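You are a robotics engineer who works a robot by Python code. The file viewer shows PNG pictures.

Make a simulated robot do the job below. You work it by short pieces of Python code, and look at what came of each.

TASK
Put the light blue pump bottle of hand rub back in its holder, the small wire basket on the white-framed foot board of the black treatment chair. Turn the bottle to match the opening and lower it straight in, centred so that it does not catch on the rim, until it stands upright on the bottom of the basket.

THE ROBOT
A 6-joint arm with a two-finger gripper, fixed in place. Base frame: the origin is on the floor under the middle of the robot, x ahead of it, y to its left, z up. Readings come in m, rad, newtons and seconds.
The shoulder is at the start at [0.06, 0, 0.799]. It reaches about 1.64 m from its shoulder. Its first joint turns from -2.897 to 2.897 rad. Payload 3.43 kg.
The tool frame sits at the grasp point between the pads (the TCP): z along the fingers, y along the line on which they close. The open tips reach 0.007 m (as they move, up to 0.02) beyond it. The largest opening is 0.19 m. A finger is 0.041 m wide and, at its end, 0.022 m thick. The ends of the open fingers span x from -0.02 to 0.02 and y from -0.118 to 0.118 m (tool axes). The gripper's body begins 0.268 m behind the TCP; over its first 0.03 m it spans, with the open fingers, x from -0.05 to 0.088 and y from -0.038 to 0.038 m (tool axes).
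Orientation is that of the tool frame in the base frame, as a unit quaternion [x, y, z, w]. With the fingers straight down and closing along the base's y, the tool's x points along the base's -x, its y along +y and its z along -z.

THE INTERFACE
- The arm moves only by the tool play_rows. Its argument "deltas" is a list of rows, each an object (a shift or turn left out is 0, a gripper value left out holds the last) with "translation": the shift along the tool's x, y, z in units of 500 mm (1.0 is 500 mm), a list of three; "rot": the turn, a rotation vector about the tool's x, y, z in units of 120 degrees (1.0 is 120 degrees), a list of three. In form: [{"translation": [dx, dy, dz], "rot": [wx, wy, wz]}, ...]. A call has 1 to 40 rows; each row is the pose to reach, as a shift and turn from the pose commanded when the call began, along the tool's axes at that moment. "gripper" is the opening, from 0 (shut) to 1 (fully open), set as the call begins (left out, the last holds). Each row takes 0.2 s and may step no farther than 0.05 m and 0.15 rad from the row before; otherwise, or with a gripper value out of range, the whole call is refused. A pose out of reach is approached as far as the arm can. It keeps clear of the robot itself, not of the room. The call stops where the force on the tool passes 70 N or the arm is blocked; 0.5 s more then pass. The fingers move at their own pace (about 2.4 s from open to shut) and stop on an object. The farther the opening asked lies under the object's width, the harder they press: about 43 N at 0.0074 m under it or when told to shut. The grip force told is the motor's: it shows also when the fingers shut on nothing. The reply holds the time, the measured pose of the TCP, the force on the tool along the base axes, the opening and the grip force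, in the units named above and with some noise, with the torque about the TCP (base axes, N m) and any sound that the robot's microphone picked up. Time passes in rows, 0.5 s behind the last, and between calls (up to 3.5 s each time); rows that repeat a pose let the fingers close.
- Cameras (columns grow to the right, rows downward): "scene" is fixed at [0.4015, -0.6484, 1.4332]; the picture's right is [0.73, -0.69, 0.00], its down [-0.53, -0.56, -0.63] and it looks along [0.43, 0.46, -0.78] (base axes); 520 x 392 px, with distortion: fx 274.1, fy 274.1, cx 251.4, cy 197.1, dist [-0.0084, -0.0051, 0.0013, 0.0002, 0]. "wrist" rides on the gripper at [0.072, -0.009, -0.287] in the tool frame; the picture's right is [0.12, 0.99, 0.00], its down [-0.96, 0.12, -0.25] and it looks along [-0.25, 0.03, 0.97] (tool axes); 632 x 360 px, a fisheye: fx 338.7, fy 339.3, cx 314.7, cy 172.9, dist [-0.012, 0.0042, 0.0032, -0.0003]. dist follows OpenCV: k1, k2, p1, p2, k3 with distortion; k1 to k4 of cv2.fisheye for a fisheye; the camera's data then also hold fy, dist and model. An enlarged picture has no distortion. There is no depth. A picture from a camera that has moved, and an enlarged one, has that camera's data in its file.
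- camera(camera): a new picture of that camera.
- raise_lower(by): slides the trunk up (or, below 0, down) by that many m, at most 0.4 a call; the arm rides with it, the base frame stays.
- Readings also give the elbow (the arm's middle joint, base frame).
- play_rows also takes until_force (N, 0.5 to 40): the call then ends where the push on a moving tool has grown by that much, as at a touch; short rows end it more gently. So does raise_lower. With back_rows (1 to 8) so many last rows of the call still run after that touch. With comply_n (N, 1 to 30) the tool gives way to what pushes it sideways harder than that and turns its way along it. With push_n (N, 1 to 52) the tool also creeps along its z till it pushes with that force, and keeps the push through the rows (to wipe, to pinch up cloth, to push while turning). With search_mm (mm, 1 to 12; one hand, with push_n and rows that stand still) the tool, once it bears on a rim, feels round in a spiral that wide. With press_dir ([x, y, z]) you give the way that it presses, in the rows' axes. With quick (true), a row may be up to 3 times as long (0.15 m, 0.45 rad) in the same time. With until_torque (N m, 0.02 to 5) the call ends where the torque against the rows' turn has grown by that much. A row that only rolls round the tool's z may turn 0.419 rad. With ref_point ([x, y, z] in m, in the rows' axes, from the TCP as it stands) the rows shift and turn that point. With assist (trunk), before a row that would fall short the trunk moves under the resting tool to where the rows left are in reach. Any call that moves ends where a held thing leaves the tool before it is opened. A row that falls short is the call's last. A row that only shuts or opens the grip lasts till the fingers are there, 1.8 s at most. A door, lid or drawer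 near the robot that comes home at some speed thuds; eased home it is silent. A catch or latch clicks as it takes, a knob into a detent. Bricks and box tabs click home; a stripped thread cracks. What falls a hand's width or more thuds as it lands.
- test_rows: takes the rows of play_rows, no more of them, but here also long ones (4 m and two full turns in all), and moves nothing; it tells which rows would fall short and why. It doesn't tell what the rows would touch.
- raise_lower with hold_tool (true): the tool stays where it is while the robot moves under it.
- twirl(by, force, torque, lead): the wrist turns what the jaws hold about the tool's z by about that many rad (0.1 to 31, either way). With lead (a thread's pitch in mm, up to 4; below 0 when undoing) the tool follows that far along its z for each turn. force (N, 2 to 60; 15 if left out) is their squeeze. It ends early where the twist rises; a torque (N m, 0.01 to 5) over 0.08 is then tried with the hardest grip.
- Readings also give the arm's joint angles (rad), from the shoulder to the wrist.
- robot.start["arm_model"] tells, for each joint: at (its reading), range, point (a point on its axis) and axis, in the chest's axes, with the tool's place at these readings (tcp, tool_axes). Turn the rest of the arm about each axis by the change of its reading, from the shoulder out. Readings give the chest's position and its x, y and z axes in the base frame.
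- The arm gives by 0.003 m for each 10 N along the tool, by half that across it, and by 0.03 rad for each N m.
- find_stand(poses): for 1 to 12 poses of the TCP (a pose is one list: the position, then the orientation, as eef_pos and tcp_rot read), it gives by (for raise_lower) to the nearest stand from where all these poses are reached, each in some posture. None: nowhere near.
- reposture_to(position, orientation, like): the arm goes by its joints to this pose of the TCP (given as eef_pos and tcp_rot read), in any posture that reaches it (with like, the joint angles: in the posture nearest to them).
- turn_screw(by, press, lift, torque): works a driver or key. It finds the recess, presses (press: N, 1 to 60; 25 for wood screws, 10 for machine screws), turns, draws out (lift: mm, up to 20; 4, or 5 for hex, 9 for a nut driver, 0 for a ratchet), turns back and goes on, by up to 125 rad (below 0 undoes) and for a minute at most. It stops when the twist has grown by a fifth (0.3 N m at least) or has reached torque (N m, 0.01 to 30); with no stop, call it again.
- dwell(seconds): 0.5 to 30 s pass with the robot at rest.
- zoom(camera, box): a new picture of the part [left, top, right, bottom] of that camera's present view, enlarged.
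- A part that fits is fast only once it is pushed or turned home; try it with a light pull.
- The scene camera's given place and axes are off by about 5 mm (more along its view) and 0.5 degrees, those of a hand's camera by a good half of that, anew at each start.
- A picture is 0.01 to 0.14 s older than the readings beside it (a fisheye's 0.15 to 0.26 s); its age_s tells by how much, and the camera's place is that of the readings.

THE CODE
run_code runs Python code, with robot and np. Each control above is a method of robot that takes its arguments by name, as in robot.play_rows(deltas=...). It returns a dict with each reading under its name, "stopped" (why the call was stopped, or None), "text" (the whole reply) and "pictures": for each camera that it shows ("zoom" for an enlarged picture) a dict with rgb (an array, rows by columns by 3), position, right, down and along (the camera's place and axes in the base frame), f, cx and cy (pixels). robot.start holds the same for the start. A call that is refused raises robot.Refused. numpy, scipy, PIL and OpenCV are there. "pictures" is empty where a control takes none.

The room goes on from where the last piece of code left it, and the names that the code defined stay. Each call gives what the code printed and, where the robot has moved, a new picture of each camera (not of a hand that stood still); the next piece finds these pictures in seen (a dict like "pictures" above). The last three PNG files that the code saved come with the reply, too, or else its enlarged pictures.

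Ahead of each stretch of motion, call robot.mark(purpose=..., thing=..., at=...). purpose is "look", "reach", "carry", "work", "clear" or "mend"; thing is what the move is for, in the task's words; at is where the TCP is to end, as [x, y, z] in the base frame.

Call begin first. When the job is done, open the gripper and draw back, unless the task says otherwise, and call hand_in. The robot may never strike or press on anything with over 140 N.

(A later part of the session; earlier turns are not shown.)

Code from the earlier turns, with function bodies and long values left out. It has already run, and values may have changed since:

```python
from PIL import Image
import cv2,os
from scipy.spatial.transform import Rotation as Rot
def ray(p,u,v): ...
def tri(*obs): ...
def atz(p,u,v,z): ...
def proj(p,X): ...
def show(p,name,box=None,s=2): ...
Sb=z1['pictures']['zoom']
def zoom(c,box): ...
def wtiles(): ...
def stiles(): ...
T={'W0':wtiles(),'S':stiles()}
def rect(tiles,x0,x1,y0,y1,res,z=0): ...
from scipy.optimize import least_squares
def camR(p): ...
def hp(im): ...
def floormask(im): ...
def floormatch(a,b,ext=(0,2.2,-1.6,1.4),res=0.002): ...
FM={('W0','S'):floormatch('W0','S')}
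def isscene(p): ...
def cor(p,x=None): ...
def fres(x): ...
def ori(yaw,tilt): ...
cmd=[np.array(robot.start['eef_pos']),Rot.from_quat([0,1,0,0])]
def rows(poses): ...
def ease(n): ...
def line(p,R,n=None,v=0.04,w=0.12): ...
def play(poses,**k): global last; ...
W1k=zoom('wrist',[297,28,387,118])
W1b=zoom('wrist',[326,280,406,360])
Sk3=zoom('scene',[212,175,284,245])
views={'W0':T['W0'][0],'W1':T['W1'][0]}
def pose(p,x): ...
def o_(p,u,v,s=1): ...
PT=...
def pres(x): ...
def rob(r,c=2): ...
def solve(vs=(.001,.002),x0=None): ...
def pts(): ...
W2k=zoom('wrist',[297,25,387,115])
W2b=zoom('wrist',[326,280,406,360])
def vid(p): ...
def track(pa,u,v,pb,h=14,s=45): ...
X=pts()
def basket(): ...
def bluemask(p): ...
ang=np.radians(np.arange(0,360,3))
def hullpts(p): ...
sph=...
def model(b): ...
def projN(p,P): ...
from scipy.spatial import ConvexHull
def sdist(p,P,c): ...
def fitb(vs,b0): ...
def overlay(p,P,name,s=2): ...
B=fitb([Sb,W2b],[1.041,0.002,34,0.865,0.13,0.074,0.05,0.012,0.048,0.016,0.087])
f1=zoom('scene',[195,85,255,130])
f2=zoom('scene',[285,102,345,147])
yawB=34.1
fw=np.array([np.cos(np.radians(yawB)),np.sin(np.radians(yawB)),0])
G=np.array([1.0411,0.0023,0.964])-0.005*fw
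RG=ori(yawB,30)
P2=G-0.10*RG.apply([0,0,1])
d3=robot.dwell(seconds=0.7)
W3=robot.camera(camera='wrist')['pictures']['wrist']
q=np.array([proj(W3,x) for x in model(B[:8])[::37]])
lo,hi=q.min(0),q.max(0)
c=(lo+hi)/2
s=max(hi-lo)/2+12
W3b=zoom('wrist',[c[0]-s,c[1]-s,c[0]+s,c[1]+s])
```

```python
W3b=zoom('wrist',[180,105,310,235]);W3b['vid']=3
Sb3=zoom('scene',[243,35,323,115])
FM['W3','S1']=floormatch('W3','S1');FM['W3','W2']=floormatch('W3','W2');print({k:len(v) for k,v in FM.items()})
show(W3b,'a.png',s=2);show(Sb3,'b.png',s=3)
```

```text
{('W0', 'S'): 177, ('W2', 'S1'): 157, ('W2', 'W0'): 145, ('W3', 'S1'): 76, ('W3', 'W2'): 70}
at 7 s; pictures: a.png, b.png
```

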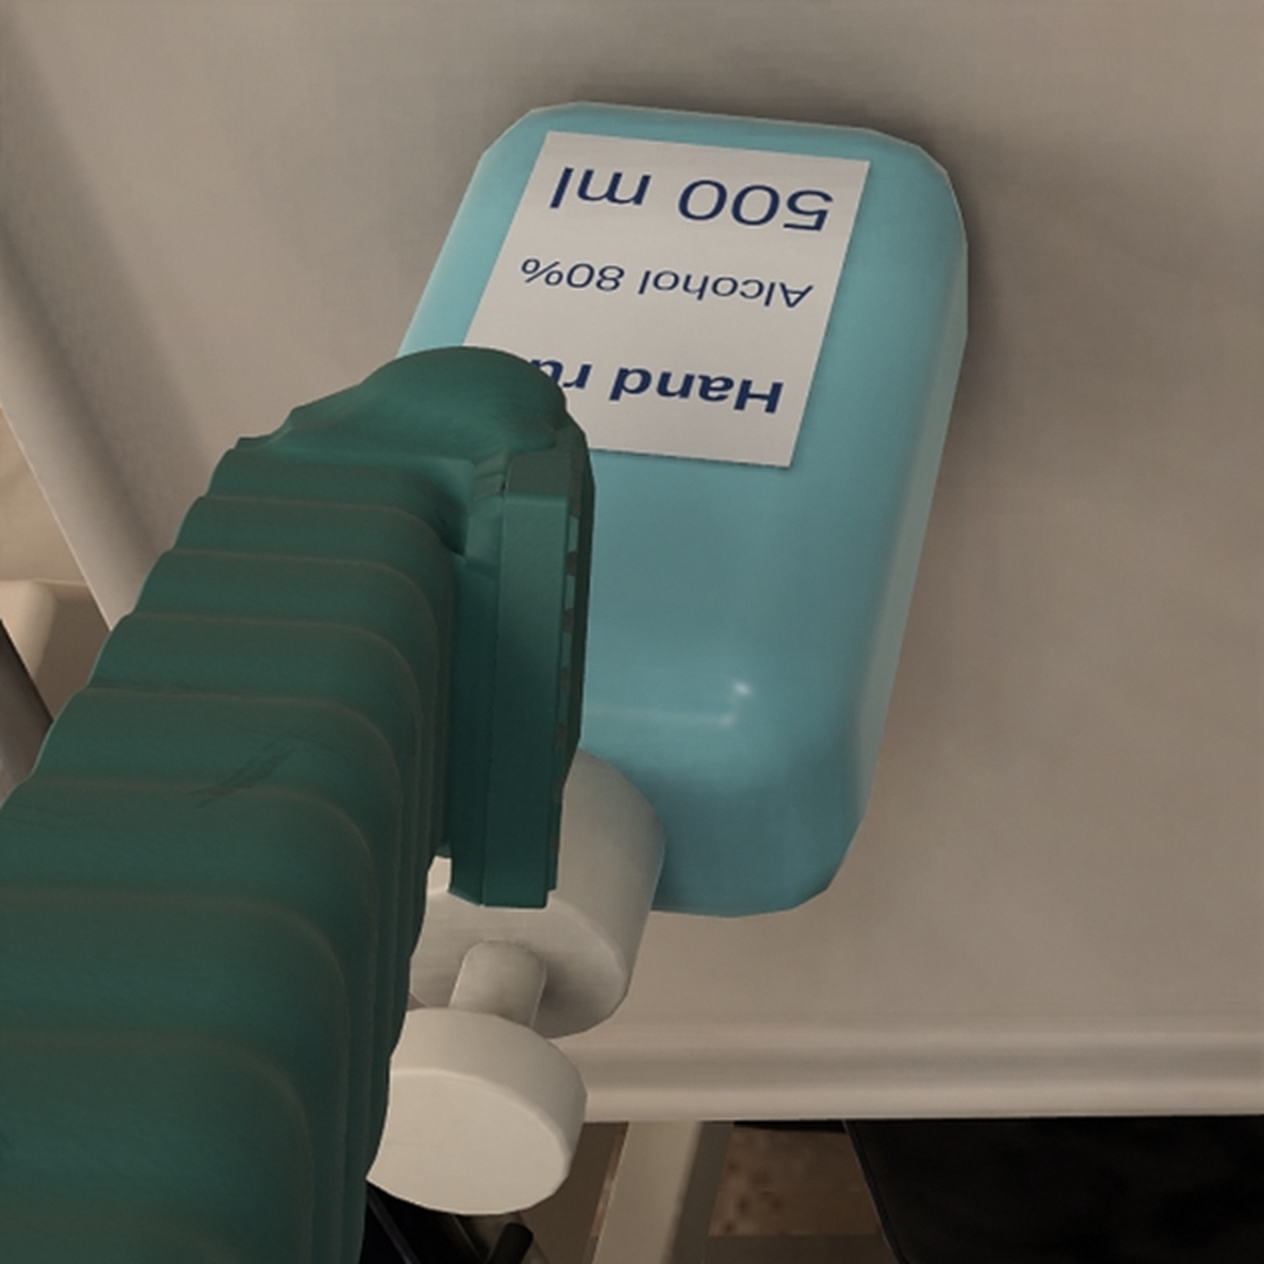

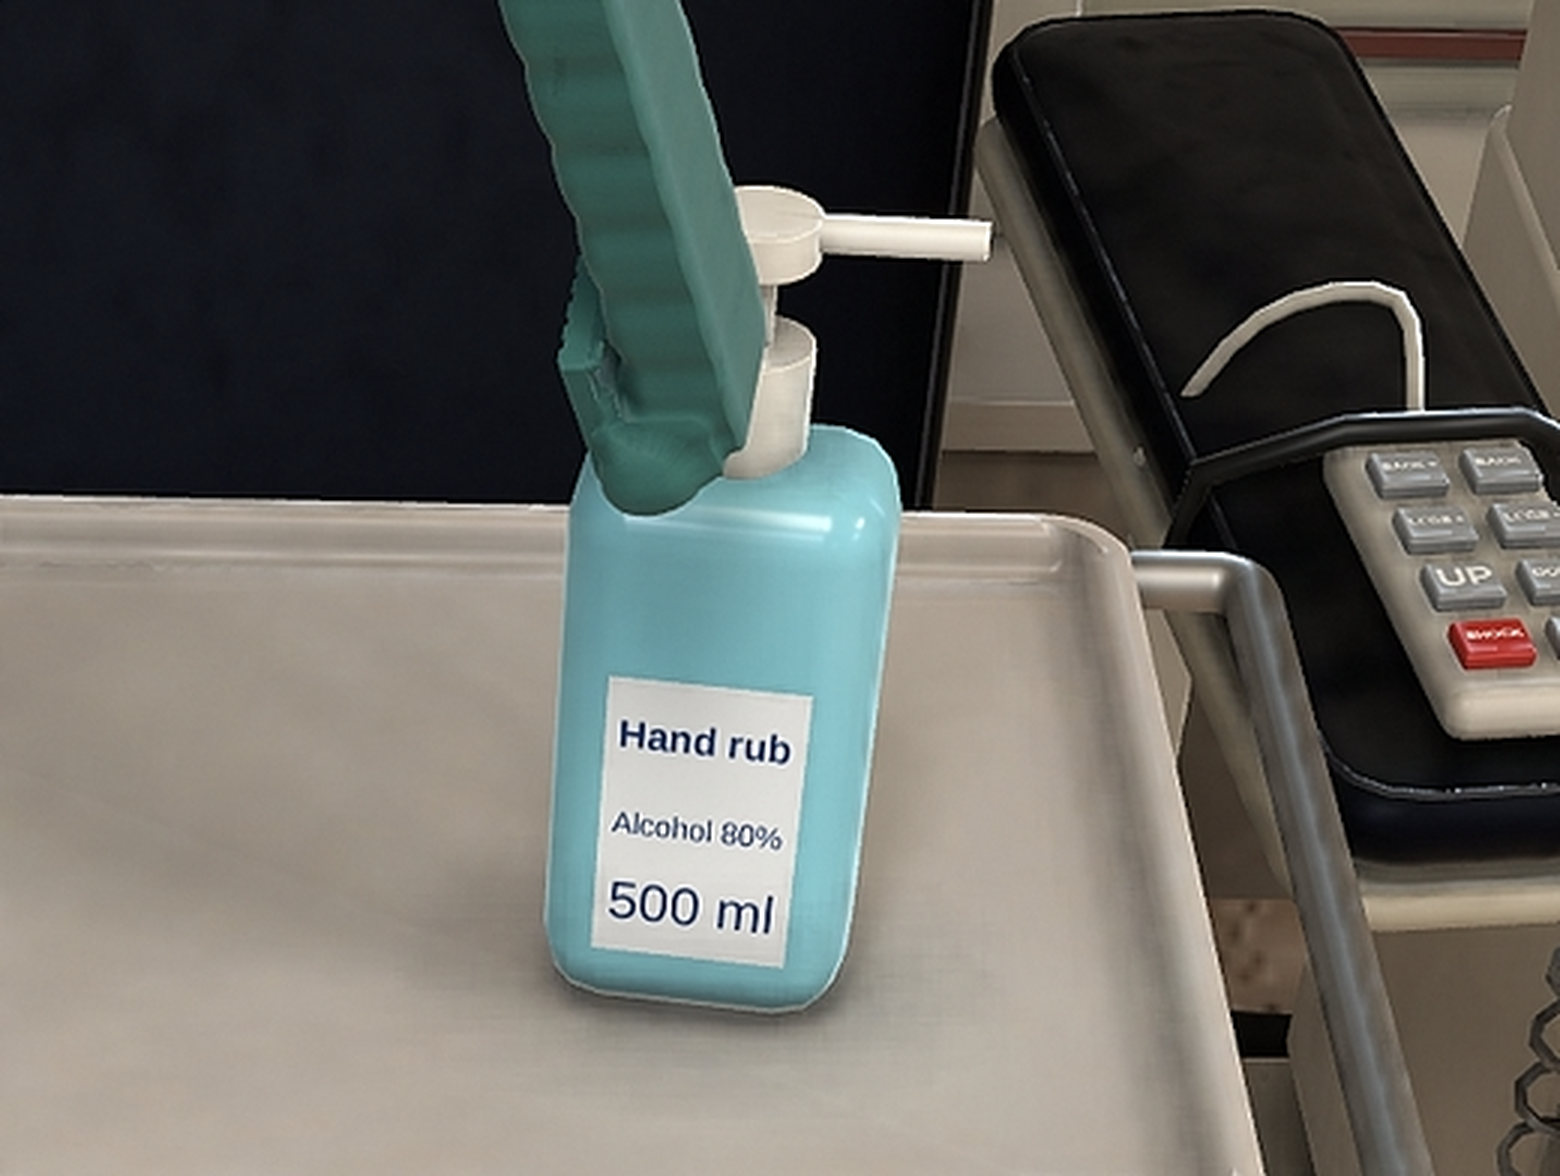

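```python
PT['TL2']=[o_(Sb3,609,676,3),o_(W3b,790,466,2)]
PT['BL2']=[o_(Sb3,591,946,3),o_(W3b,869,161,2)]
PT['BR2']=[o_(Sb3,783,968,3),o_(W3b,549,131,2)]
CAL=solve((.0005,.0015));X=pts();basket()
for a,b in((o_(Sb3,591,946,3),o_(Sb3,783,968,3)),(o_(W3b,869,161,2),o_(W3b,549,131,2))):
    z=(X['BL2'][2]+X['BR2'][2])/2;p,q=atz(cor(a[0]),*a[1:],z),atz(cor(b[0]),*b[1:],z);w=p-q;print((p+q)/2,np.linalg.norm(w),np.degrees(np.arctan2(w[1],w[0]))-90)
print('pump top',tri(o_(cor(Sb3),762,214,3),o_(cor(W3b),466,1141,2)))
print('collar top',tri(o_(cor(Sb3),751,343,3),o_(cor(W3b),508,966,2)))
B=fitb([Sb,W2b],B)
```

```text
[[ 0.0076 -0.004   0.0078 -0.0026  0.0085 -0.0032]
 [-0.0002 -0.0041 -0.0016  0.0022  0.0042  0.0034]
 [ 0.0002 -0.0003  0.0002 -0.0014 -0.0019  0.0008]
 [-0.     -0.      0.      0.     -0.      0.    ]
 [-0.0003  0.0003 -0.0002  0.0029  0.0017  0.0003]
 [ 0.     -0.0001 -0.     -0.0012  0.0008 -0.0006]]
[0.0002 0.0003 0.0004 0.0006 0.0208] 0.0003821859207469492
tFL [ 0.6762 -0.2956  0.7713] [0.0007, 0.0005, 0.0011]
tFR [ 0.738  -0.3574  0.7706] [0.0001, 0.0003, 0.0004]
tBL [ 0.7194 -0.2527  0.771 ] [0.0, 0.0]
tBR [ 0.7805 -0.3144  0.7717] [0.0, 0.0]
lFL [ 0.6759 -0.2965  0.716 ] [0.0004, 0.0004]
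lFR [ 0.7374 -0.3577  0.7166] [0.0001, 0.0001]
lBL [ 0.7194 -0.2534  0.7161] [0.0003, 0.0003]
lBR [ 0.7803 -0.3146  0.7168] [0.0002, 0.0002]
hbL [ 0.7171 -0.2526  0.8657] [0.0005, 0.0001, 0.0007]
hbR [ 0.7811 -0.3158  0.8647] [0.0001, 0.0001]
heL [ 0.7352 -0.2418  0.8679] [0.0002, 0.0001, 0.0001]
heR [ 0.7912 -0.2984  0.8688] [0.0, 0.0]
TL [1.0051 0.0068 0.9528] [0.0006, 0.0004, 0.0002]
TR [ 1.0338 -0.0311  0.9513] [0.0005, 0.0005, 0.0001]
BL [1.005  0.0067 0.883 ] [0.0006, 0.0006, 0.0]
BR [ 1.0359 -0.0296  0.879 ] [0.0003, 0.0003]
TL2 [ 1.0833 -0.0494  0.9526] [0.0001, 0.0001]
BL2 [ 1.0829 -0.0499  0.8831] [0.0001, 0.0001]
BR2 [ 1.1111 -0.0886  0.8827] [0.0001, 0.0001]
basket [ 0.7285 -0.305   0.7712] [ 0.7282 -0.3055  0.7163] 0.08680164637144676 0.06086020960205764 44.92962710870961 44.99584776984297
[ 1.0971 -0.0692  0.8829] 0.047962815377823584 35.33157206025527
[ 1.0969 -0.0692  0.8829] 0.04788009175404335 35.757096312376106
pump top (array([ 1.1201, -0.0519,  1.0459]), [0.0007, 0.0007])
collar top (array([ 1.1195, -0.0532,  1.0194]), [0.0001, 0.0001])
[ 1.0412  0.0029 34.1558  0.8629  0.1338  0.0744  0.0483  0.0151  0.0484
  0.0176  0.088 ] 0.6640446965404385
at 7 s; pictures: none, as the robot has not moved
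```

```python
a=last['pictures']['scene']['rgb'][80:110,262:298];b=d3['pictures']['scene']['rgb'][80:110,262:298]
sh=cv2.phaseCorrelate(hp(a),hp(b));print('bottle shift between last two pictures',sh)
assert np.hypot(*sh[0])<0.5
yawB=35.6;fw=np.array([np.cos(np.radians(yawB)),np.sin(np.radians(yawB)),0])
CB=np.array([1.118,-0.054,0.964]);G=CB-0.005*fw;RG=ori(yawB,30)
P3=G-0.09*RG.apply([0,0,1])
robot.mark(purpose='reach',thing='light blue pump bottle of hand rub',at=P3.tolist())
play(line(P3,RG,n=7))
W4b=zoom('wrist',[235,100,385,250]);Sb4=zoom('scene',[238,35,318,115])
show(W4b,'a.png',s=2);show(Sb4,'b.png',s=2)
```

```text
Traceback (most recent call last):
  File "code16", line 2, in <module>
    a=last['pictures']['scene']['rgb'][80:110,262:298];b=d3['pictures']['scene']['rgb'][80:110,262:298]
      ~~~~~~~~~~~~~~~~^^^^^^^^^
KeyError: 'scene'
at 7 s; pictures: none, as the robot has not moved
```

```python
yawB=35.6;fw=np.array([np.cos(np.radians(yawB)),np.sin(np.radians(yawB)),0])
CB=np.array([1.118,-0.054,0.964]);G=CB-0.005*fw;RG=ori(yawB,30)
P3=G-0.10*RG.apply([0,0,1])
robot.mark(purpose='reach',thing='light blue pump bottle of hand rub',at=P3.tolist())
play(line(P3,RG,n=7))
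W4b=zoom('wrist',[235,100,385,250]);Sb4=zoom('scene',[243,35,323,115])
B4=B[:8].copy();B4[:3]=[1.1173,-0.0546,35.6]
overlay(W4b,model(B4),'a.png');overlay(Sb4,model(B4),'b.png',3)
```

```text
t: 9.1
eef_pos: [1.0743, -0.0858, 1.0501]
tcp_rot: [-0.294, 0.92, 0.08, 0.246]
force: [0.4, -0.4, -0.5]
wrist_torque: [0.02, -0.04, 0.02]
grip_width: 0.1368
finger_force: 0.1
joint angles: [0.241, 0.457, 0.0, 1.21, 0.429, 1.152, -0.97]
elbow: [0.4053, -0.084, 1.413]
joints allow a turn about the tool's z of: [3.84, -1.92]
trunk travel left (down, up): [-0.174, 0.066]
chest position: [-0.0003, -0.0004, 0.7981]
chest axes: [[1.0, 0.0, -0.0001], [0.0, 1.0, 0.0], [0.0001, 0.0, 1.0]]
at 9 s; pictures: scene, wrist, a.png, b.png
```

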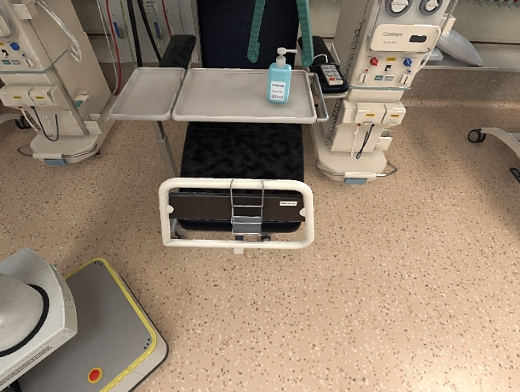

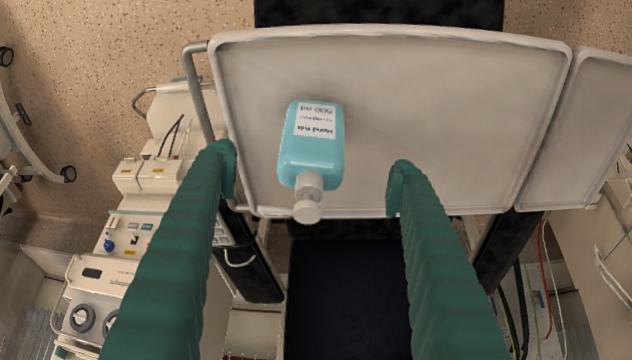

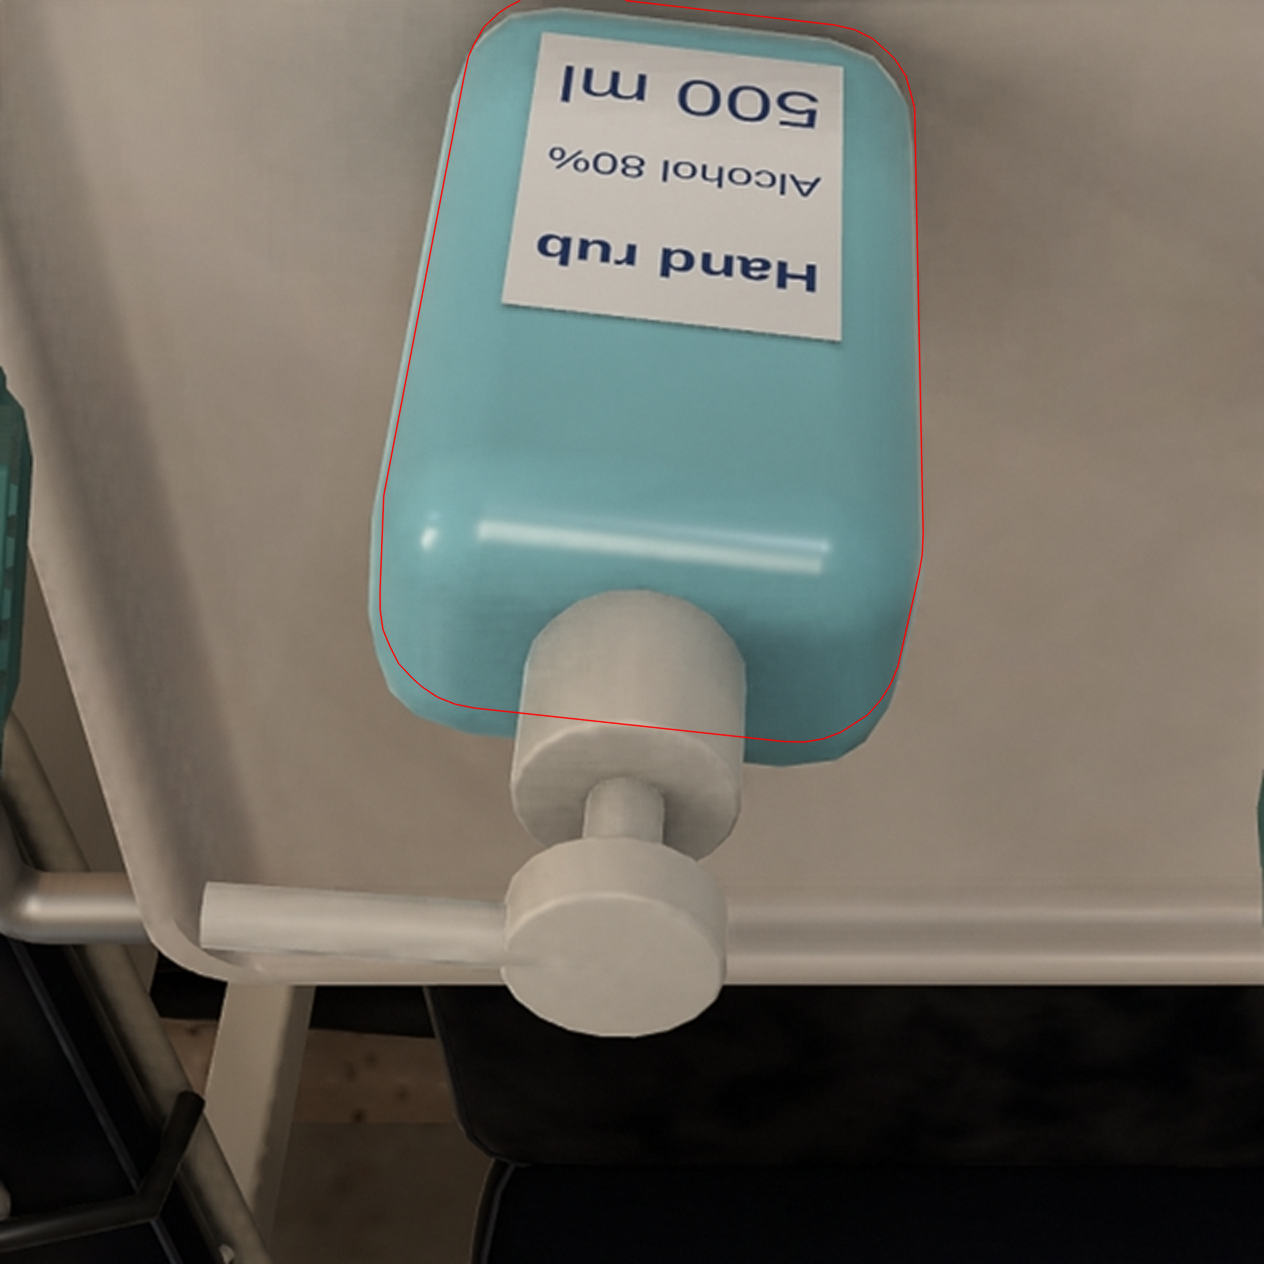

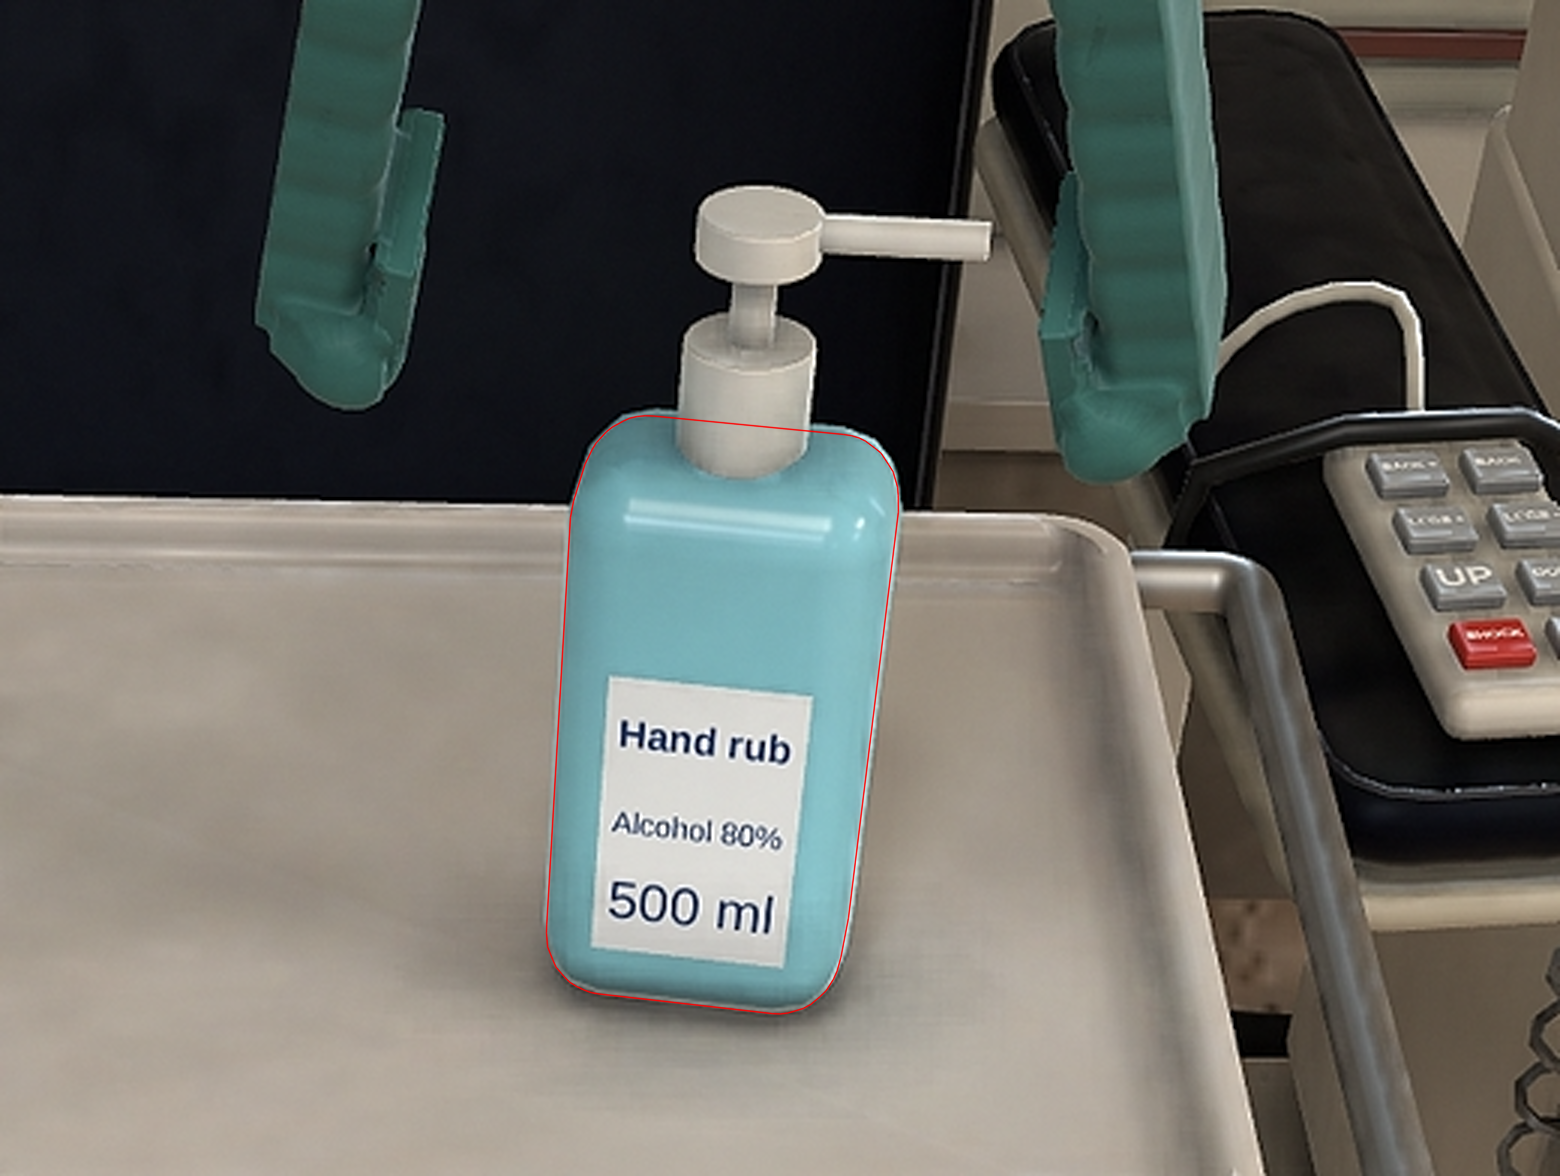

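```python
G=G+0.0005*fw
robot.mark(purpose='reach',thing='light blue pump bottle of hand rub',at=G.tolist())
play(line(G,RG,n=7))
Sb5=zoom('scene',[243,35,323,115]);_,u,v=track(Sb4,230,300,Sb5,h=20);print(u,v)
if np.hypot(u-230,v-300)<2:
    play([(G,RG)],gripper=0.33)
W5b=zoom('wrist',[225,65,405,245]);Sb6=zoom('scene',[243,35,323,115])
overlay(W5b,model(B4),'a.png');overlay(Sb6,model(B4),'b.png',3)
```

```text
t: 10.9
eef_pos: [1.1132, -0.0561, 0.964]
tcp_rot: [-0.294, 0.92, 0.08, 0.246]
force: [-0.6, 0.0, 0.0]
wrist_torque: [-0.06, -0.05, 0.0]
grip_width: 0.1368
finger_force: 0.1
joint angles: [0.197, 0.518, 0.0, 1.274, 0.443, 1.019, -0.988]
elbow: [0.4431, -0.076, 1.3873]
joints allow a turn about the tool's z of: [4.014, -1.92]
trunk travel left (down, up): [-0.174, 0.066]
chest position: [-0.0004, -0.0003, 0.7981]
chest axes: [[1.0, 0.0, -0.0001], [0.0, 1.0, 0.0], [0.0001, 0.0, 1.0]]
229.99205 300.00726
t: 12.6
eef_pos: [1.1135, -0.0561, 0.9642]
tcp_rot: [-0.293, 0.92, 0.079, 0.246]
force: [0.1, 0.0, 0.1]
mean force: [-0.03, 0.06, 0.18]
wrist_torque: [-0.01, 0.01, -0.01]
grip_width: 0.0794
finger_force: 43.1
joint angles: [0.197, 0.52, 0.0, 1.272, 0.443, 1.021, -0.986]
elbow: [0.4431, -0.076, 1.3873]
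joints allow a turn about the tool's z of: [4.014, -1.92]
trunk travel left (down, up): [-0.174, 0.066]
chest position: [-0.0003, -0.0003, 0.7981]
chest axes: [[1.0, 0.0001, -0.0001], [-0.0001, 1.0, 0.0], [0.0001, 0.0, 1.0]]
at 13 s; pictures: scene, wrist, a.png, b.png
```

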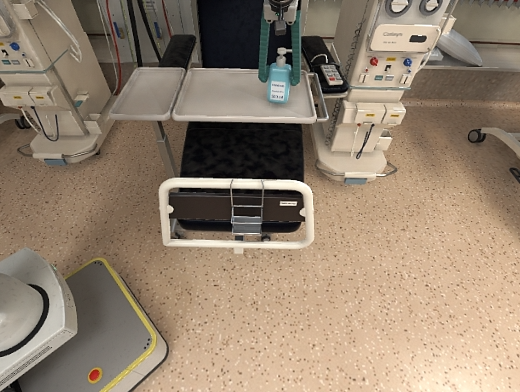

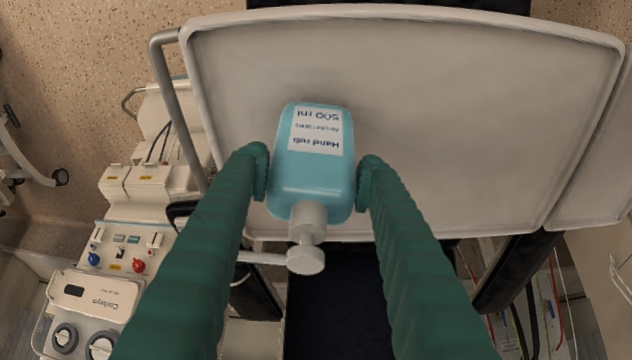

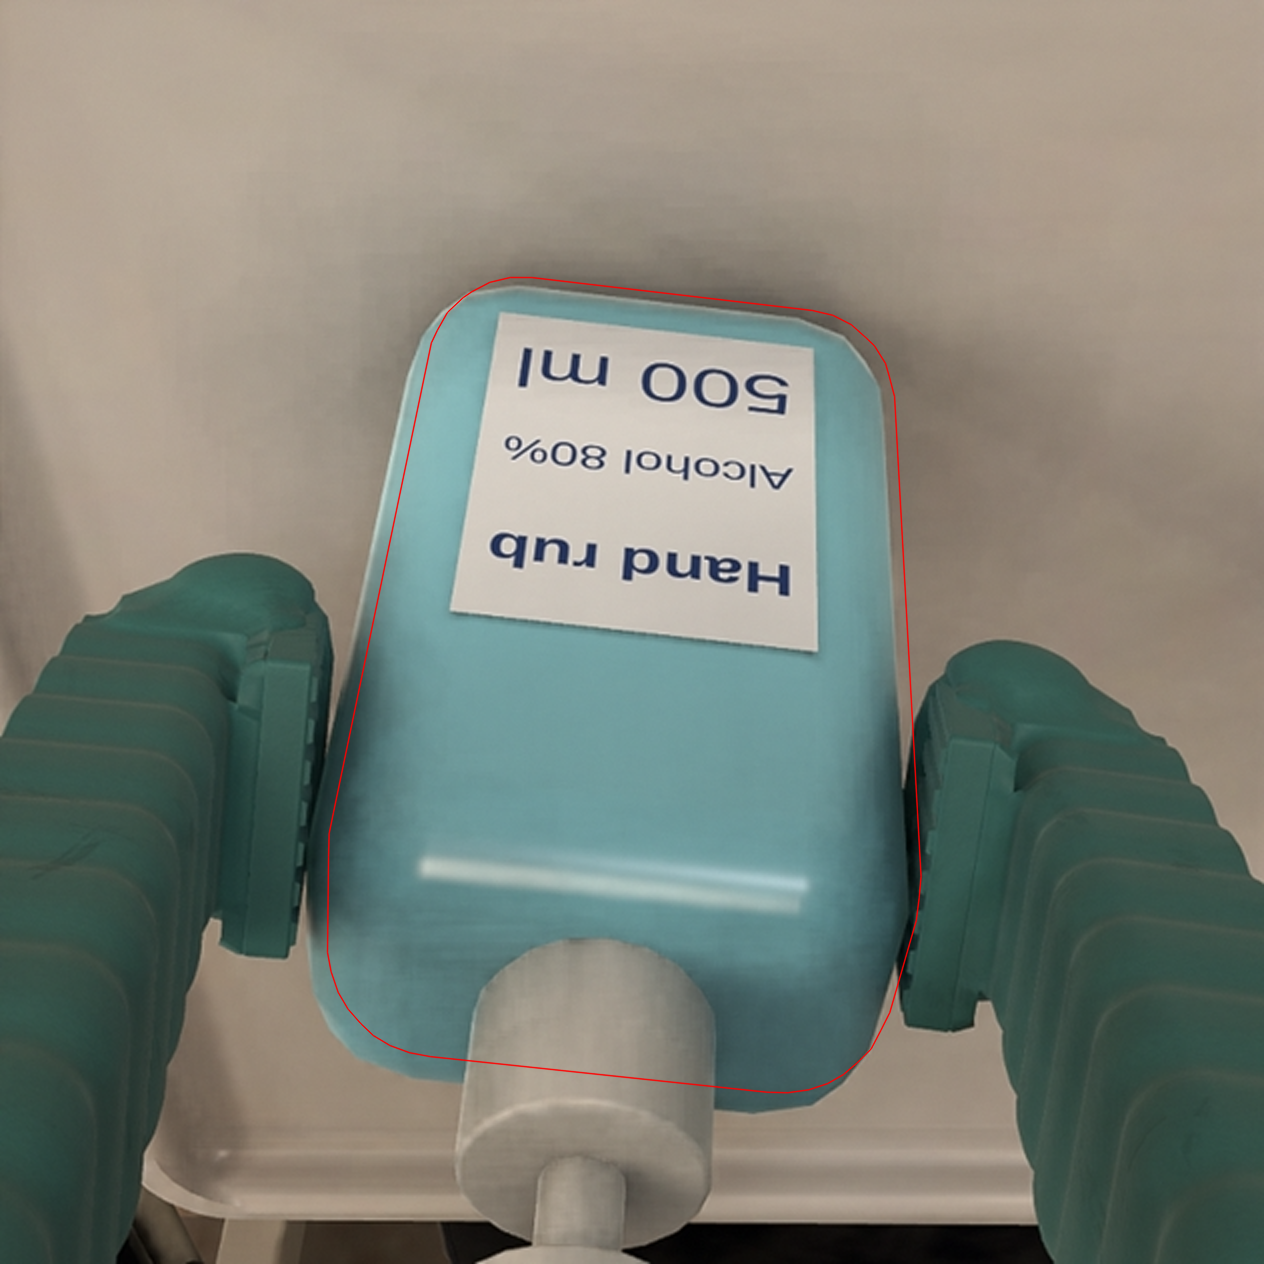

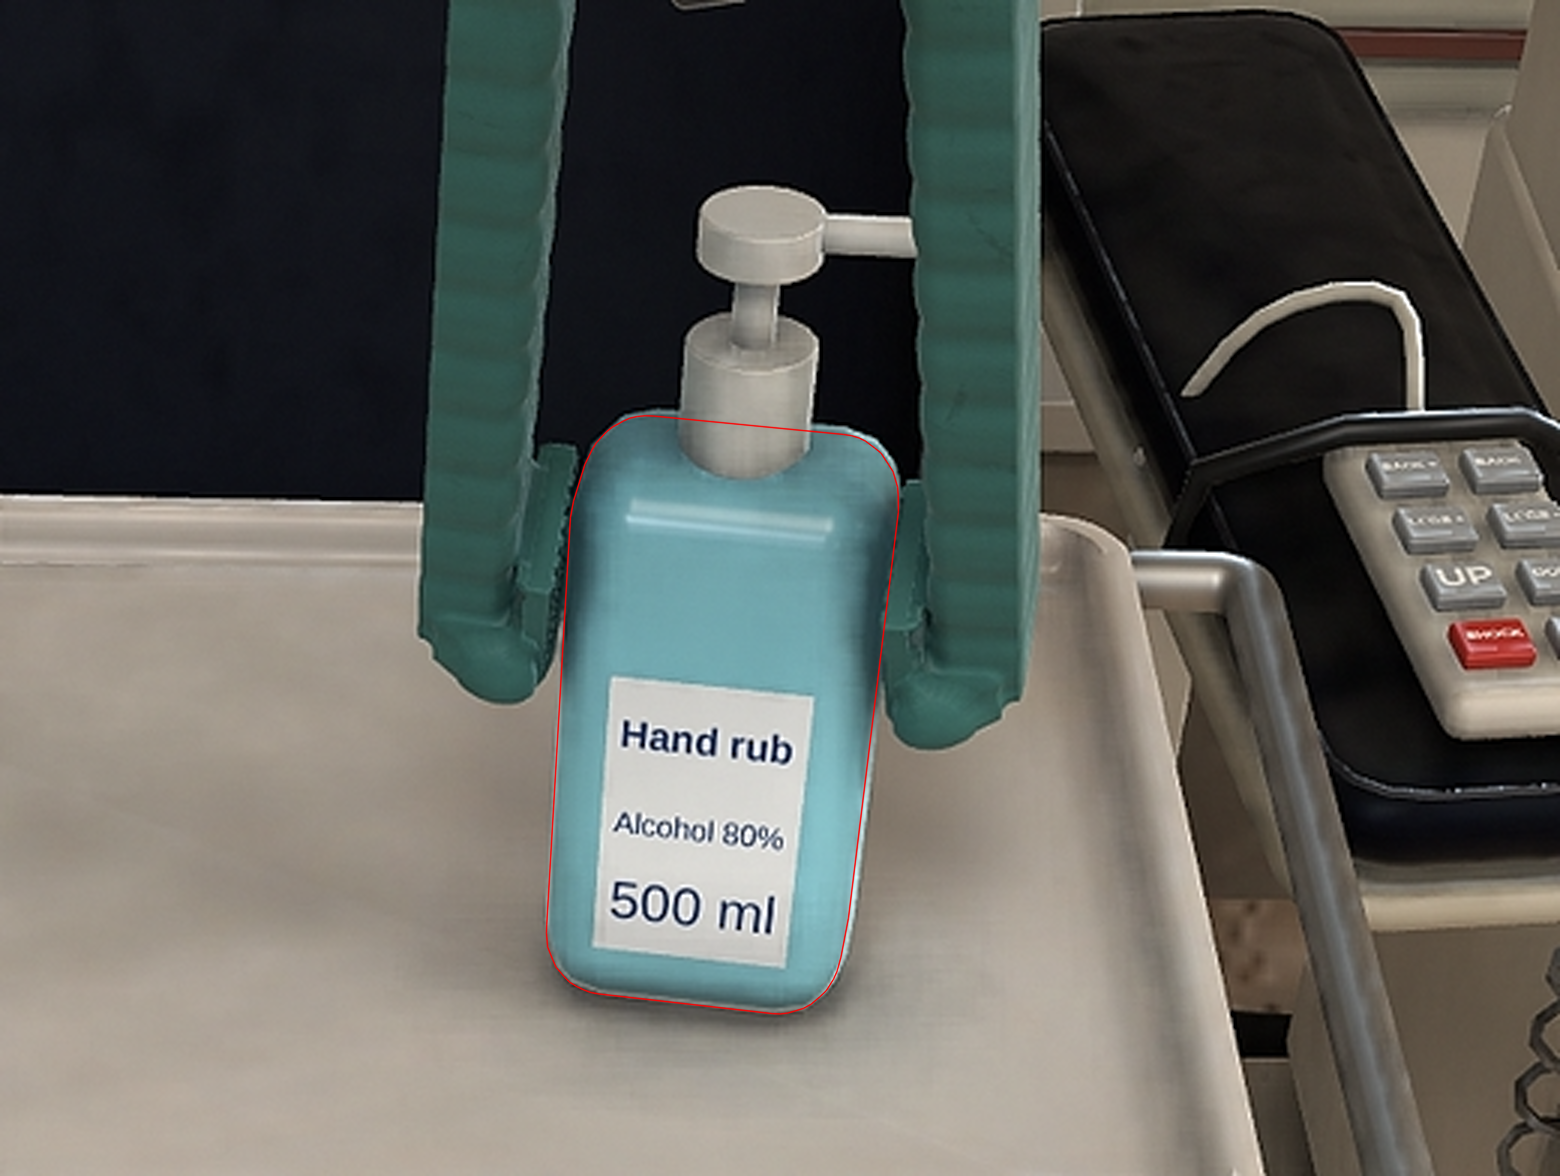

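```python
from scipy.interpolate import BSpline
def curve(ctrl,R,n):
    p0,R0=cmd;c=np.array([p0]+list(ctrl));k=2
    t=np.r_[[0]*k,np.linspace(0,1,len(c)-k+1),[1]*k];P=BSpline(t,c,k)(np.linspace(0,1,600))
    L=np.r_[0,np.cumsum(np.linalg.norm(np.diff(P,axis=0),axis=1))];L/=L[-1];rv=(R0.inv()*R).as_rotvec()
    return [(np.array([np.interp(s,L,P[:,i]) for i in range(3)]),R0*Rot.from_rotvec(np.clip((s-.06)/.84,0,1)*rv)) for s in ease(n)]
Sk5=zoom('scene',[212,175,284,245]);_,u,v=track(Sk3,166,267,Sk5,h=20);print('basket shift px',u-166,v-267)
assert np.hypot(u-166,v-267)<1
K=np.array([0.7284,-0.3052,0]);fk=np.array([1,1,0])/2**.5;lk=np.array([-1,1,0])/2**.5;RK=ori(45,30)
up=np.array([0,0,1.]);H=K-0.005*fk+0.985*up
path=curve([G+0.065*up,G+0.065*up+0.15*(H-G)*[1,1,0],H+0.044*up-0.12*(H-G)*[1,1,0],H+0.044*up,H],RK,24)
for p,R in path: print(p,round(float((p-K)@fk),3))
print(robot.test_rows(deltas=rows(path))['text'])
robot.mark(purpose='carry',thing='light blue pump bottle of hand rub',at=H.tolist())
play(path)
d6=robot.dwell(seconds=0.6);print(d6['text'])
W6b=zoom('wrist',[225,65,405,245]);W6k=zoom('wrist',[255,10,385,140]);S6=zoom('scene',[175,130,325,245])
show(W6b,'a.png');show(W6k,'b.png');show(S6,'c.png',s=3)
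```

```text
basket shift px 0.0020751953 -0.00390625
[ 1.1143 -0.0566  0.9663] 0.449
[ 1.1142 -0.0567  0.9732] 0.448
[ 1.1135 -0.0572  0.9846] 0.448
[ 1.1111 -0.0587  1.    ] 0.445
[ 1.1043 -0.0631  1.0179] 0.437
[ 1.0876 -0.0739  1.0289] 0.418
[ 1.0652 -0.0884  1.029 ] 0.391
[ 1.0405 -0.1044  1.029 ] 0.363
[ 1.0137 -0.1217  1.029 ] 0.331
[ 0.9855 -0.14    1.029 ] 0.299
[ 0.9563 -0.1589  1.029 ] 0.265
[ 0.9266 -0.1782  1.029 ] 0.23
[ 0.8968 -0.1974  1.029 ] 0.195
[ 0.8676 -0.2163  1.029 ] 0.161
[ 0.8394 -0.2346  1.029 ] 0.128
[ 0.8127 -0.2519  1.029 ] 0.097
[ 0.7879 -0.2679  1.029 ] 0.068
[ 0.7655 -0.2824  1.029 ] 0.042
[ 0.7459 -0.2951  1.0289] 0.019
[ 0.7318 -0.3043  1.0198] 0.003
[ 0.7266 -0.3076  1.0055] -0.003
[ 0.7252 -0.3085  0.9942] -0.005
[ 0.7249 -0.3087  0.9873] -0.005
[ 0.7249 -0.3087  0.985 ] -0.005
every row is in reach
t: 17.7
eef_pos: [0.7251, -0.3098, 0.9838]
tcp_rot: [-0.37, 0.892, 0.098, 0.24]
force: [0.1, -0.2, -4.5]
wrist_torque: [-0.04, 0.03, 0.01]
grip_width: 0.0794
finger_force: 43.0
joint angles: [0.721, 0.209, 0.0, 1.723, 0.559, 1.227, -1.709]
elbow: [0.2059, -0.1313, 1.4792]
joints allow a turn about the tool's z of: [4.712, -1.222]
trunk travel left (down, up): [-0.174, 0.066]
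chest position: [-0.0003, -0.0004, 0.7981]
chest axes: [[1.0, 0.0, -0.0002], [0.0, 1.0, 0.0001], [0.0002, -0.0001, 1.0]]
t: 18.3
eef_pos: [0.7249, -0.31, 0.9841]
tcp_rot: [-0.37, 0.892, 0.097, 0.24]
force: [-1.2, -0.5, -4.3]
mean force: [-0.02, -0.3, -4.28]
wrist_torque: [-0.01, 0.03, -0.01]
grip_width: 0.0794
finger_force: 42.0
joint angles: [0.723, 0.209, 0.0, 1.723, 0.559, 1.227, -1.709]
elbow: [0.2057, -0.1272, 1.4809]
trunk travel left (down, up): [-0.174, 0.066]
chest position: [-0.0003, -0.0005, 0.7981]
chest axes: [[1.0, 0.0, -0.0002], [0.0, 1.0, 0.0002], [0.0002, -0.0002, 1.0]]
at 18 s; pictures: scene, wrist, a.png, b.png, c.png
```

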